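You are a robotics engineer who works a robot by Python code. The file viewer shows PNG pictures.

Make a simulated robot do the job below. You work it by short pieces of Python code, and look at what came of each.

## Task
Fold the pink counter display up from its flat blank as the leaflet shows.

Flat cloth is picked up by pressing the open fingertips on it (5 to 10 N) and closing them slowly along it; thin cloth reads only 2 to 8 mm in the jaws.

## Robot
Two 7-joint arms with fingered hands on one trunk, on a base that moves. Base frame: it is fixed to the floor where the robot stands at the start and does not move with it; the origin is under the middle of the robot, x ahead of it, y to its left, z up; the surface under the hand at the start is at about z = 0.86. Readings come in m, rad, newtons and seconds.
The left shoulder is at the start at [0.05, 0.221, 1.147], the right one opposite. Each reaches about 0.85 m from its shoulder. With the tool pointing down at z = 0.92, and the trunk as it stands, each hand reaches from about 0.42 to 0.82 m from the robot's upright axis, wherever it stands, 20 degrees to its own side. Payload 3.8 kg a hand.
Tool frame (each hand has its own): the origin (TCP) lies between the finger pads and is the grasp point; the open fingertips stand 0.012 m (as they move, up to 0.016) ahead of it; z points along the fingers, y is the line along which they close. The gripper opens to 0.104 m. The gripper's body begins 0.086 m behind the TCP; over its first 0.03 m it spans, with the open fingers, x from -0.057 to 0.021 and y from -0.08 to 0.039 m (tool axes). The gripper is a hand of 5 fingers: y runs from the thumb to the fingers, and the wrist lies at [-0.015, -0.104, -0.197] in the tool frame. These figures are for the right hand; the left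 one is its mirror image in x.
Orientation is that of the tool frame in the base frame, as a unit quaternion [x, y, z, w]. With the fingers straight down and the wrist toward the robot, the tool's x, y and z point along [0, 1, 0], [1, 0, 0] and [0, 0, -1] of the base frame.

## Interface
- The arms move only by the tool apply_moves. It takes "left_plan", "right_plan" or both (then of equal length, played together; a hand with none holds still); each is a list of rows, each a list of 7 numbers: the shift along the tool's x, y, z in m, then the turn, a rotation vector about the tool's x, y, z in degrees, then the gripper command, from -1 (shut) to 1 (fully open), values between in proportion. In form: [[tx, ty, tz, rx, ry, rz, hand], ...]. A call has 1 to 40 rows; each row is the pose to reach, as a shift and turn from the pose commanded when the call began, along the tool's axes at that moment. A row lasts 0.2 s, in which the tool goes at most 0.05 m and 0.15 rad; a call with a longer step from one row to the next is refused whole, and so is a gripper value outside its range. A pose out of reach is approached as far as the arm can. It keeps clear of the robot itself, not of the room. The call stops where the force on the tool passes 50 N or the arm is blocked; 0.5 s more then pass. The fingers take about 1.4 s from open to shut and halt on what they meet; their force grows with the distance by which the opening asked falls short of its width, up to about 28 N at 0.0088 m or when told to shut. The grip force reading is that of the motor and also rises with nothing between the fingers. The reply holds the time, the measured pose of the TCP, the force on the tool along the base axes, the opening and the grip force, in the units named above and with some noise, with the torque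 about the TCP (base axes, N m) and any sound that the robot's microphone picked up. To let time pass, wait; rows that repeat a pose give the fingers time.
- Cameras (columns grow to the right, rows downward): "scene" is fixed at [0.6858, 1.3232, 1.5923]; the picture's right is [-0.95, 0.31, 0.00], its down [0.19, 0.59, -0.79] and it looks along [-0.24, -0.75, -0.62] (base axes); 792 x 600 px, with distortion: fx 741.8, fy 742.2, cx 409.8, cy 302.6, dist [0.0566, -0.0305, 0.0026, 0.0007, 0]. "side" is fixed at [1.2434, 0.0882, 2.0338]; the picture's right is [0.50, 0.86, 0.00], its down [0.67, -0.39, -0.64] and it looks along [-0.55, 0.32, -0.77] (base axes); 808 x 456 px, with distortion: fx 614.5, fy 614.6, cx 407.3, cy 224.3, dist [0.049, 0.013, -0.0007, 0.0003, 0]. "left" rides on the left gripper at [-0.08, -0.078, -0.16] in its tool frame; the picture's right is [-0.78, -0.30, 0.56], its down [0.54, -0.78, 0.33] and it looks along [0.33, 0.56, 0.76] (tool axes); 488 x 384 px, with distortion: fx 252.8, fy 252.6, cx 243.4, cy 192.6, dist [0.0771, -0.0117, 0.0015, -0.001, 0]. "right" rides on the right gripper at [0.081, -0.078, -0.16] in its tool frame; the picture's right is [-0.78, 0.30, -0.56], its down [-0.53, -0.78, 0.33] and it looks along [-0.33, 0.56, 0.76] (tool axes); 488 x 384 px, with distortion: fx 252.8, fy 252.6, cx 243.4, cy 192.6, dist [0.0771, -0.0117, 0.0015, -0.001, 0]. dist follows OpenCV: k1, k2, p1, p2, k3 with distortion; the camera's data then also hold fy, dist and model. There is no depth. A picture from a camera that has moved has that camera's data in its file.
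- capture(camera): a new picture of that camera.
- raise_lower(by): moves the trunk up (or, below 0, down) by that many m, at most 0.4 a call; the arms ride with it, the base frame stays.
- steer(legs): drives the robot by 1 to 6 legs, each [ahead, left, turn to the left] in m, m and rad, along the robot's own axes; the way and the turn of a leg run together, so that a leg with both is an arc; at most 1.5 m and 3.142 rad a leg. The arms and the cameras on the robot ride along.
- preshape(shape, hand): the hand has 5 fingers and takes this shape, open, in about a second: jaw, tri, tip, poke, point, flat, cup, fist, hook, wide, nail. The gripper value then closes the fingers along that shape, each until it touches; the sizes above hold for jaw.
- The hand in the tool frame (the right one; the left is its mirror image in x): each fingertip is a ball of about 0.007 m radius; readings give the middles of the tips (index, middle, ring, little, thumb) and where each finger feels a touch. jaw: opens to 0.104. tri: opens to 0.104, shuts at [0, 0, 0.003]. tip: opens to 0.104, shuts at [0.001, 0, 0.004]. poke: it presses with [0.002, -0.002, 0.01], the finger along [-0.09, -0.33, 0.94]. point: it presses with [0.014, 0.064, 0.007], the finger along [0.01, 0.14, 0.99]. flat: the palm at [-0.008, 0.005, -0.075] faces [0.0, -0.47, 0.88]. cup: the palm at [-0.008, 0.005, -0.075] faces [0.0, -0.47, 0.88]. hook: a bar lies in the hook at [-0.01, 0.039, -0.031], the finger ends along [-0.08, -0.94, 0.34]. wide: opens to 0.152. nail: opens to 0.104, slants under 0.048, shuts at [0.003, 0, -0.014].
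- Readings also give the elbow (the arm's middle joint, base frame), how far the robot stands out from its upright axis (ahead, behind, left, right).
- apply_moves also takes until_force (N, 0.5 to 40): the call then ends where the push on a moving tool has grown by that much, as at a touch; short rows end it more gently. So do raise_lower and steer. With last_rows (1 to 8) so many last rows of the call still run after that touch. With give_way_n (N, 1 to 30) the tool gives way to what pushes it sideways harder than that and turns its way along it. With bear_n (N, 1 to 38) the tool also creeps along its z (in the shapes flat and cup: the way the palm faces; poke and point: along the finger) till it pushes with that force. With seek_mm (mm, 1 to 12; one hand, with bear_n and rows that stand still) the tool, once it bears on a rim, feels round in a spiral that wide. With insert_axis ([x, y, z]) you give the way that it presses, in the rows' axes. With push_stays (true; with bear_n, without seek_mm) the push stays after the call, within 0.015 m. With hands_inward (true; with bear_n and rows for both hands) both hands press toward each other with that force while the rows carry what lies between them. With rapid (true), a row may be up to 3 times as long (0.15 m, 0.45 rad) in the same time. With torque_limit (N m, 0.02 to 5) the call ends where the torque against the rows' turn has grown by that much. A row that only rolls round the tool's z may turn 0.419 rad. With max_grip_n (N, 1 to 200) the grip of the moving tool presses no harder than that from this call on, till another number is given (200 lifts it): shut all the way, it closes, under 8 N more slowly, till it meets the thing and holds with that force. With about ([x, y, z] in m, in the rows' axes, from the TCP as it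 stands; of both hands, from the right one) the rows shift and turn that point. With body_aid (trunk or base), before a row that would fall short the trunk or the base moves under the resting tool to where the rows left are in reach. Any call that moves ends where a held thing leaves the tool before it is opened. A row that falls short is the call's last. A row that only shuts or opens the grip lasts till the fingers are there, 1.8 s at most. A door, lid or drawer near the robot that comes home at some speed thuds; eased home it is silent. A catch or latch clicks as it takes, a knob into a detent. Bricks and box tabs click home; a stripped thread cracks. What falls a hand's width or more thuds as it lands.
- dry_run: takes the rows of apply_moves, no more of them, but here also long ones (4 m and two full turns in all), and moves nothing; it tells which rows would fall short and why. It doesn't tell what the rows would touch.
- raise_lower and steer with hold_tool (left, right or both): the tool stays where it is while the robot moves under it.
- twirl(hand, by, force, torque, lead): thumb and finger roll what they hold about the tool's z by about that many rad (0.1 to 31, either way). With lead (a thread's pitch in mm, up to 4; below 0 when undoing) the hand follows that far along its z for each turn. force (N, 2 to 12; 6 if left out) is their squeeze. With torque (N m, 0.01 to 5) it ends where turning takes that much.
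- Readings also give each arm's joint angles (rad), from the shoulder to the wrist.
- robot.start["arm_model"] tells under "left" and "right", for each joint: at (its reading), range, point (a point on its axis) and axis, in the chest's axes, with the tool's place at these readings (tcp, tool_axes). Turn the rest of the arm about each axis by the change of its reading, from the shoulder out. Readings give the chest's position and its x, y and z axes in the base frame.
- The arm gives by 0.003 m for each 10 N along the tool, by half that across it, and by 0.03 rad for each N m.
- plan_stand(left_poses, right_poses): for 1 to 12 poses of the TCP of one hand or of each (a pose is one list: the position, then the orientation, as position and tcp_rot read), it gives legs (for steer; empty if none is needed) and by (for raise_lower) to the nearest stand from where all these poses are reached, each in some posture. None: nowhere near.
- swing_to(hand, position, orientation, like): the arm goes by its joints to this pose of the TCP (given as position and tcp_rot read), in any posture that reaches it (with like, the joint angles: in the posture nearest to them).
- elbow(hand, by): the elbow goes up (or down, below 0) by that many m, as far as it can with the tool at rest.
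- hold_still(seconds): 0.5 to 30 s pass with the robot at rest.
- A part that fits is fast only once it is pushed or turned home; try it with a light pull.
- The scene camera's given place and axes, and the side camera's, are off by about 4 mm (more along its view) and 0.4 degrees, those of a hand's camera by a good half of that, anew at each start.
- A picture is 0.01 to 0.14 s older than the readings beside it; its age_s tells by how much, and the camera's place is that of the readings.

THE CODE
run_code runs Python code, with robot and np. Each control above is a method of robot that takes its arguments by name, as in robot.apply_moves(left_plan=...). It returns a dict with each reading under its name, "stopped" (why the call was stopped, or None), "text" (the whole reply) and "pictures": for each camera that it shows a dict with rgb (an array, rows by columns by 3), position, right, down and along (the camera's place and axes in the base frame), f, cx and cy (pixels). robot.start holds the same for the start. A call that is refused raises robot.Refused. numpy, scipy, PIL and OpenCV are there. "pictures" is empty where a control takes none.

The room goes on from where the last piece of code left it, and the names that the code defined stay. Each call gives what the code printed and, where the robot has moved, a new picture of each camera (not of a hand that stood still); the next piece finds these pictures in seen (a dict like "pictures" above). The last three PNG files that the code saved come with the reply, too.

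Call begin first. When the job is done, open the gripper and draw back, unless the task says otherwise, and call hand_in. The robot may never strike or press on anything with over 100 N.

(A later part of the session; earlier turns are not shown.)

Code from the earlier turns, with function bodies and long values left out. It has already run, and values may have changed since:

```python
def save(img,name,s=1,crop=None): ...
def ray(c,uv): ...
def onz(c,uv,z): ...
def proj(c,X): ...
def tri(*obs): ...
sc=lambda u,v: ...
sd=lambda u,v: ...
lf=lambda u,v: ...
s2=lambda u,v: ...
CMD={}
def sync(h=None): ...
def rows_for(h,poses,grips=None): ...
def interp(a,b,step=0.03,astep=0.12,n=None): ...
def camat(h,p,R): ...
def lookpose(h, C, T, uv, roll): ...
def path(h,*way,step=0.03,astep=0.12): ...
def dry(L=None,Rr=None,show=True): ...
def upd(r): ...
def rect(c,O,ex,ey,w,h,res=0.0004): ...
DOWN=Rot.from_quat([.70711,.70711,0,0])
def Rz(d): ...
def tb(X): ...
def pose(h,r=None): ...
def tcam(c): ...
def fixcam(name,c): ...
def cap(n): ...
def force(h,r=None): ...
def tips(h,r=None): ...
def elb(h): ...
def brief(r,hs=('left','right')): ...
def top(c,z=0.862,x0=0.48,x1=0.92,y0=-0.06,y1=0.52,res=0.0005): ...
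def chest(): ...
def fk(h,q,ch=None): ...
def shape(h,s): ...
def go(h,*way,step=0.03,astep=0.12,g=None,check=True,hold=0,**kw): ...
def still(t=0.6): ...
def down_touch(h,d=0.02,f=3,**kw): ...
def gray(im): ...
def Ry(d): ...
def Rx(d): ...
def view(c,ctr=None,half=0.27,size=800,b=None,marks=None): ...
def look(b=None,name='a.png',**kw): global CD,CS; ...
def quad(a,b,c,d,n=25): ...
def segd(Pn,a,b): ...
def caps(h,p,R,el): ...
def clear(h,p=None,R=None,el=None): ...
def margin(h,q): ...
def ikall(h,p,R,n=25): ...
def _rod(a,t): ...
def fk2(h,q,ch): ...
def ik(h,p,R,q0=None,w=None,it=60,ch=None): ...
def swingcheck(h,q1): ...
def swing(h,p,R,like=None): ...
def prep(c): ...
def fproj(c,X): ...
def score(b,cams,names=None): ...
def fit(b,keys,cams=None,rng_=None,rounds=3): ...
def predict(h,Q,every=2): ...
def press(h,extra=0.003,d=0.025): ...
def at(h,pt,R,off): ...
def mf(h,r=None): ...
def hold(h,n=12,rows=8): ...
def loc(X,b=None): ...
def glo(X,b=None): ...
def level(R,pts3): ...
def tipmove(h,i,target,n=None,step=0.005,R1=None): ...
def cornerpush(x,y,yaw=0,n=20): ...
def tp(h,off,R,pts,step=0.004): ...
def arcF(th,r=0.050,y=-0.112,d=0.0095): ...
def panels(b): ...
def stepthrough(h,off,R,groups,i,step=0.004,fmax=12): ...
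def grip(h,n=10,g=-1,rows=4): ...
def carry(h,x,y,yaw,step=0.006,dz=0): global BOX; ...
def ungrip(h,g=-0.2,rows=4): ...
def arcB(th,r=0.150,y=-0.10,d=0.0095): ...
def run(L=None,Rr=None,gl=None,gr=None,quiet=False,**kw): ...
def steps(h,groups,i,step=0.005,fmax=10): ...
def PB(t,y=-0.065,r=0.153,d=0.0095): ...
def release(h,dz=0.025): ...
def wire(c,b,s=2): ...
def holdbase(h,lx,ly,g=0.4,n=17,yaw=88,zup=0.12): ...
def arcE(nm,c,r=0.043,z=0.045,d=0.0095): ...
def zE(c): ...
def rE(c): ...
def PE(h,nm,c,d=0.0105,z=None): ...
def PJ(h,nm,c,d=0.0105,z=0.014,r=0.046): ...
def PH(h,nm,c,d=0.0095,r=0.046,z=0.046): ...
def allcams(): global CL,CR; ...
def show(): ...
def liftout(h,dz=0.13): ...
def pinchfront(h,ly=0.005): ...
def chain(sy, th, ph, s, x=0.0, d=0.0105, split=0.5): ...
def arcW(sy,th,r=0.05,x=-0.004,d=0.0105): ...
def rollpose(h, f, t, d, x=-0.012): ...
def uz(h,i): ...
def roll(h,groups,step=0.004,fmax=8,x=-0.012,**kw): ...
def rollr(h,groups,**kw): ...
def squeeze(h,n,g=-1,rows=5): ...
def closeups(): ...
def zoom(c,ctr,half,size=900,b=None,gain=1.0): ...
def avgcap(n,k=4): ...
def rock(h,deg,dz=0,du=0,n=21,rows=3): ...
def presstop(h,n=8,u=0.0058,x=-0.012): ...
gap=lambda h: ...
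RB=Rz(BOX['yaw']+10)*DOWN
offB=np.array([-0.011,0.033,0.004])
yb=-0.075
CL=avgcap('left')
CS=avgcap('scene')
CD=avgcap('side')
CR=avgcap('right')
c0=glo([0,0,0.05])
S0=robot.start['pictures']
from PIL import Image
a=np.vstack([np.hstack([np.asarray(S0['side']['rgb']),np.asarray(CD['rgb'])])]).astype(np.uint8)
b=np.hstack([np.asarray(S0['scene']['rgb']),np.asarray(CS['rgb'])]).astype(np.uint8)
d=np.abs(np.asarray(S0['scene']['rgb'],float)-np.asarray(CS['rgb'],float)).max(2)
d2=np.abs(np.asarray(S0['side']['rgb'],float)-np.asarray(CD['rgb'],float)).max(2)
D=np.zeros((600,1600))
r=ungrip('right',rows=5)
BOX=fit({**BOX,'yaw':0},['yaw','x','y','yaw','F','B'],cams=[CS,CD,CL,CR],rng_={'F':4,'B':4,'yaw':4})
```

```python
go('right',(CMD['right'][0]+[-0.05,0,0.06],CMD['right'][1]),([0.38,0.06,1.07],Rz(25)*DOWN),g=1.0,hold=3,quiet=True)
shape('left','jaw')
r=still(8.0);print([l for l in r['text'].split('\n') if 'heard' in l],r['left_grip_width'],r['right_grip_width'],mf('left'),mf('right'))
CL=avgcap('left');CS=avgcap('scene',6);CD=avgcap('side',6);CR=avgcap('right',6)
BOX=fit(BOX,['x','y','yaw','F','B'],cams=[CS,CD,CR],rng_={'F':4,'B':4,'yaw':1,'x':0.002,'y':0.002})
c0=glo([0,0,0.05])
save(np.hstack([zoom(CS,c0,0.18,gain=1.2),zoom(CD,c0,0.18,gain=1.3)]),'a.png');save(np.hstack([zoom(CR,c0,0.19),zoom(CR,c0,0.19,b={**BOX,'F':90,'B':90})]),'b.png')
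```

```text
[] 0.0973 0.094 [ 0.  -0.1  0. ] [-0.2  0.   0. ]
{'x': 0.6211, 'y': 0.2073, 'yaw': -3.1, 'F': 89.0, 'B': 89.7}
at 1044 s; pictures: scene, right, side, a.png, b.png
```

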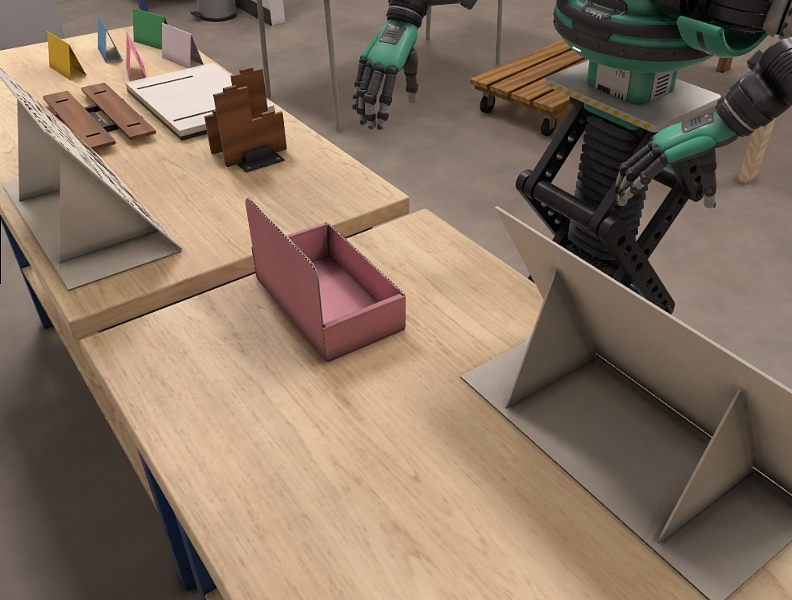

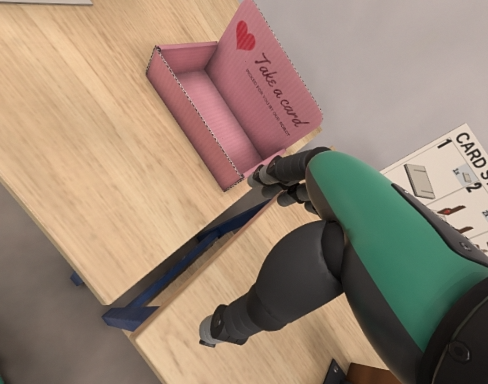

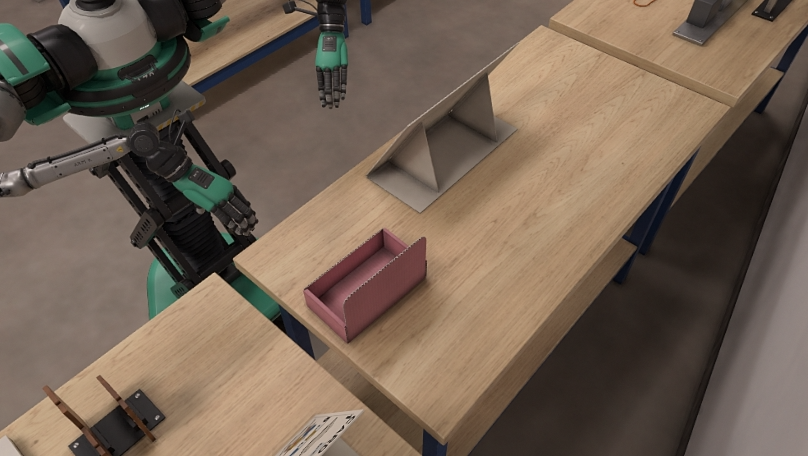

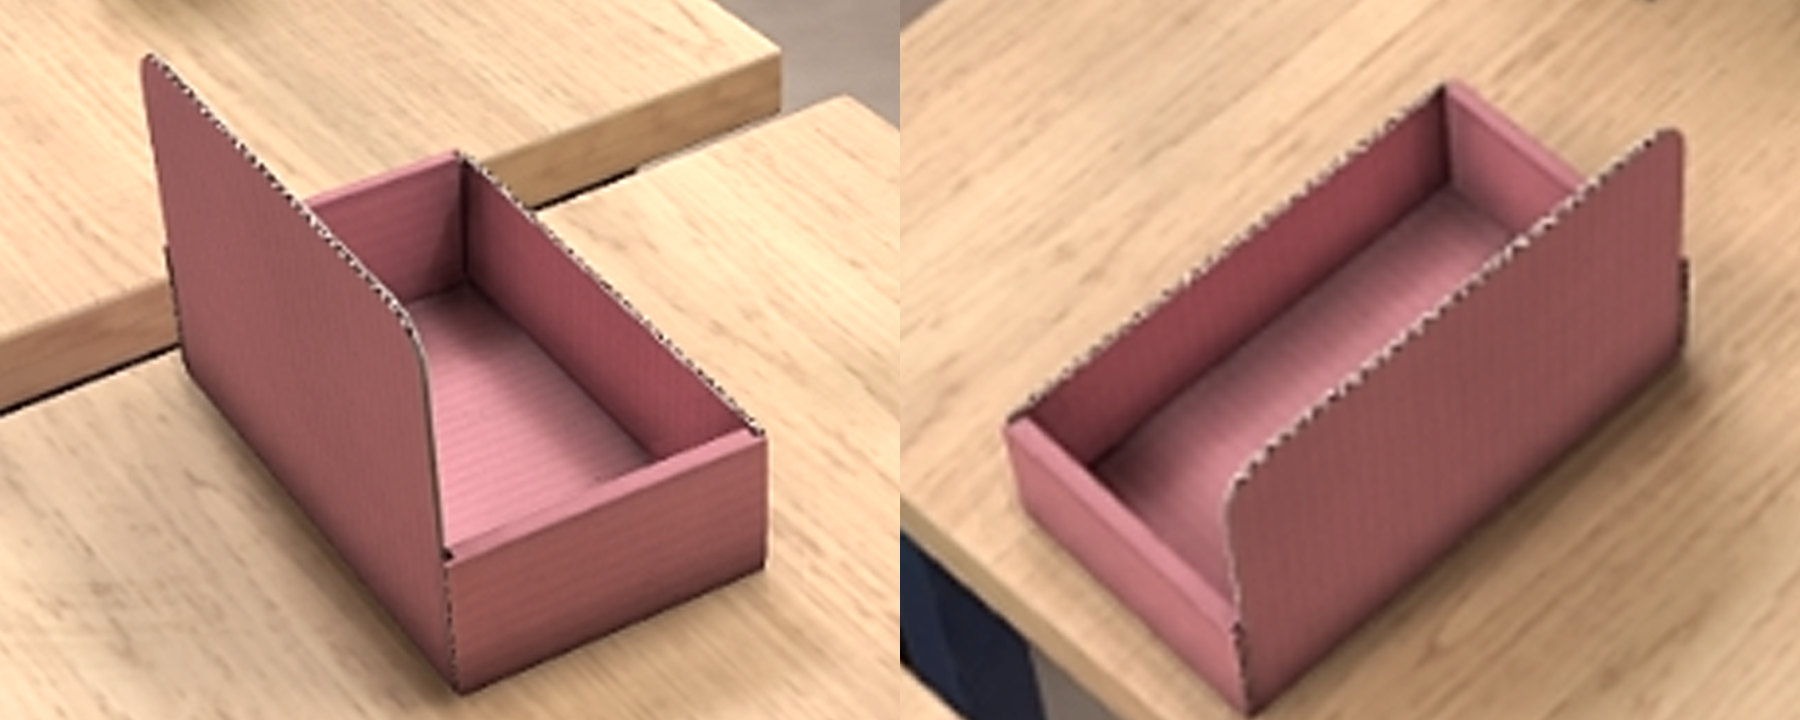

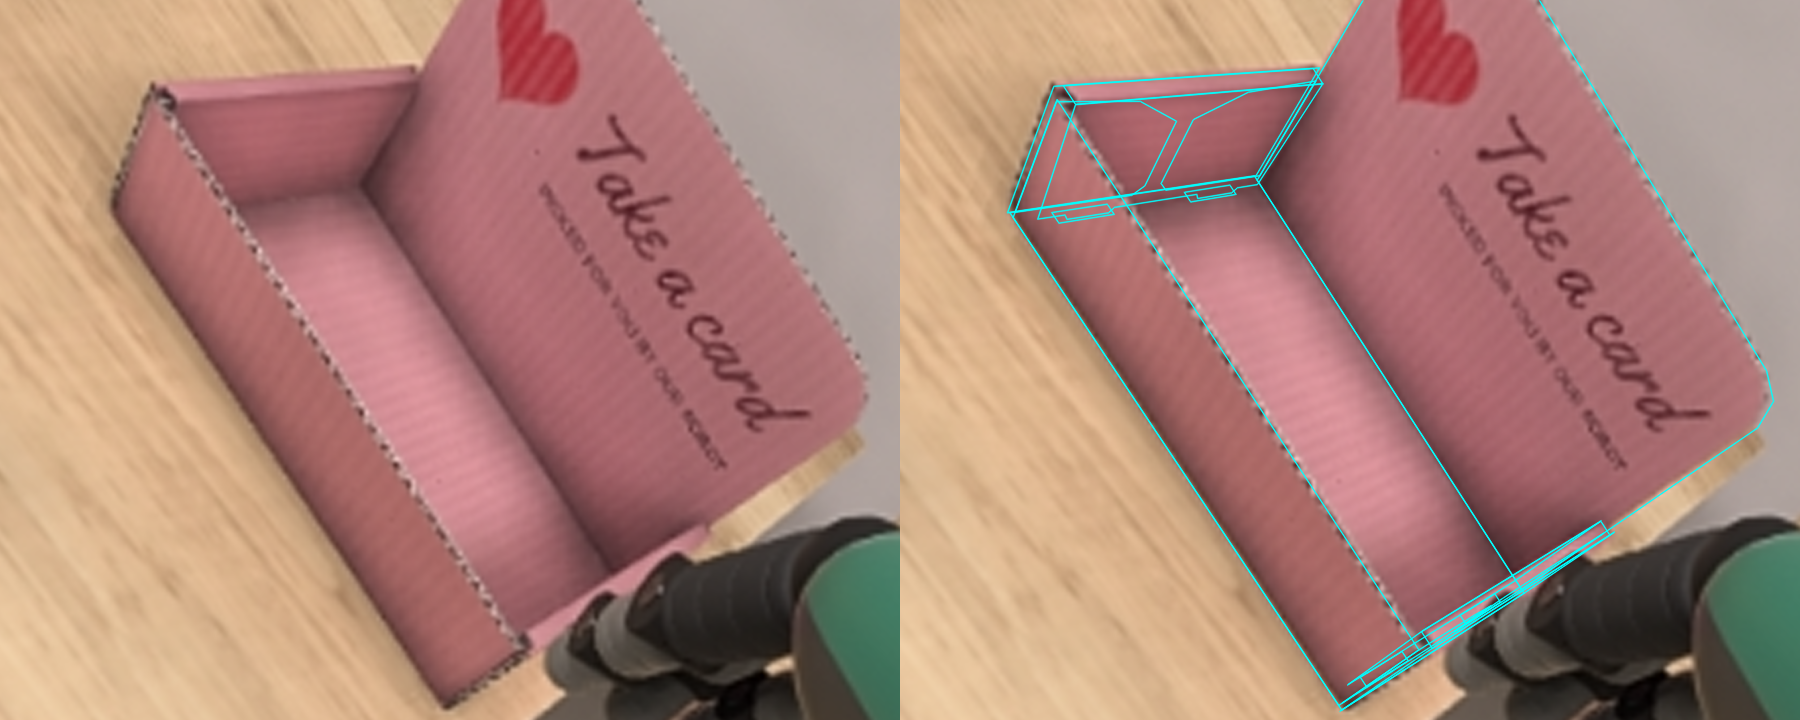

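Request:
hand_in()

```text
Handed in.
```

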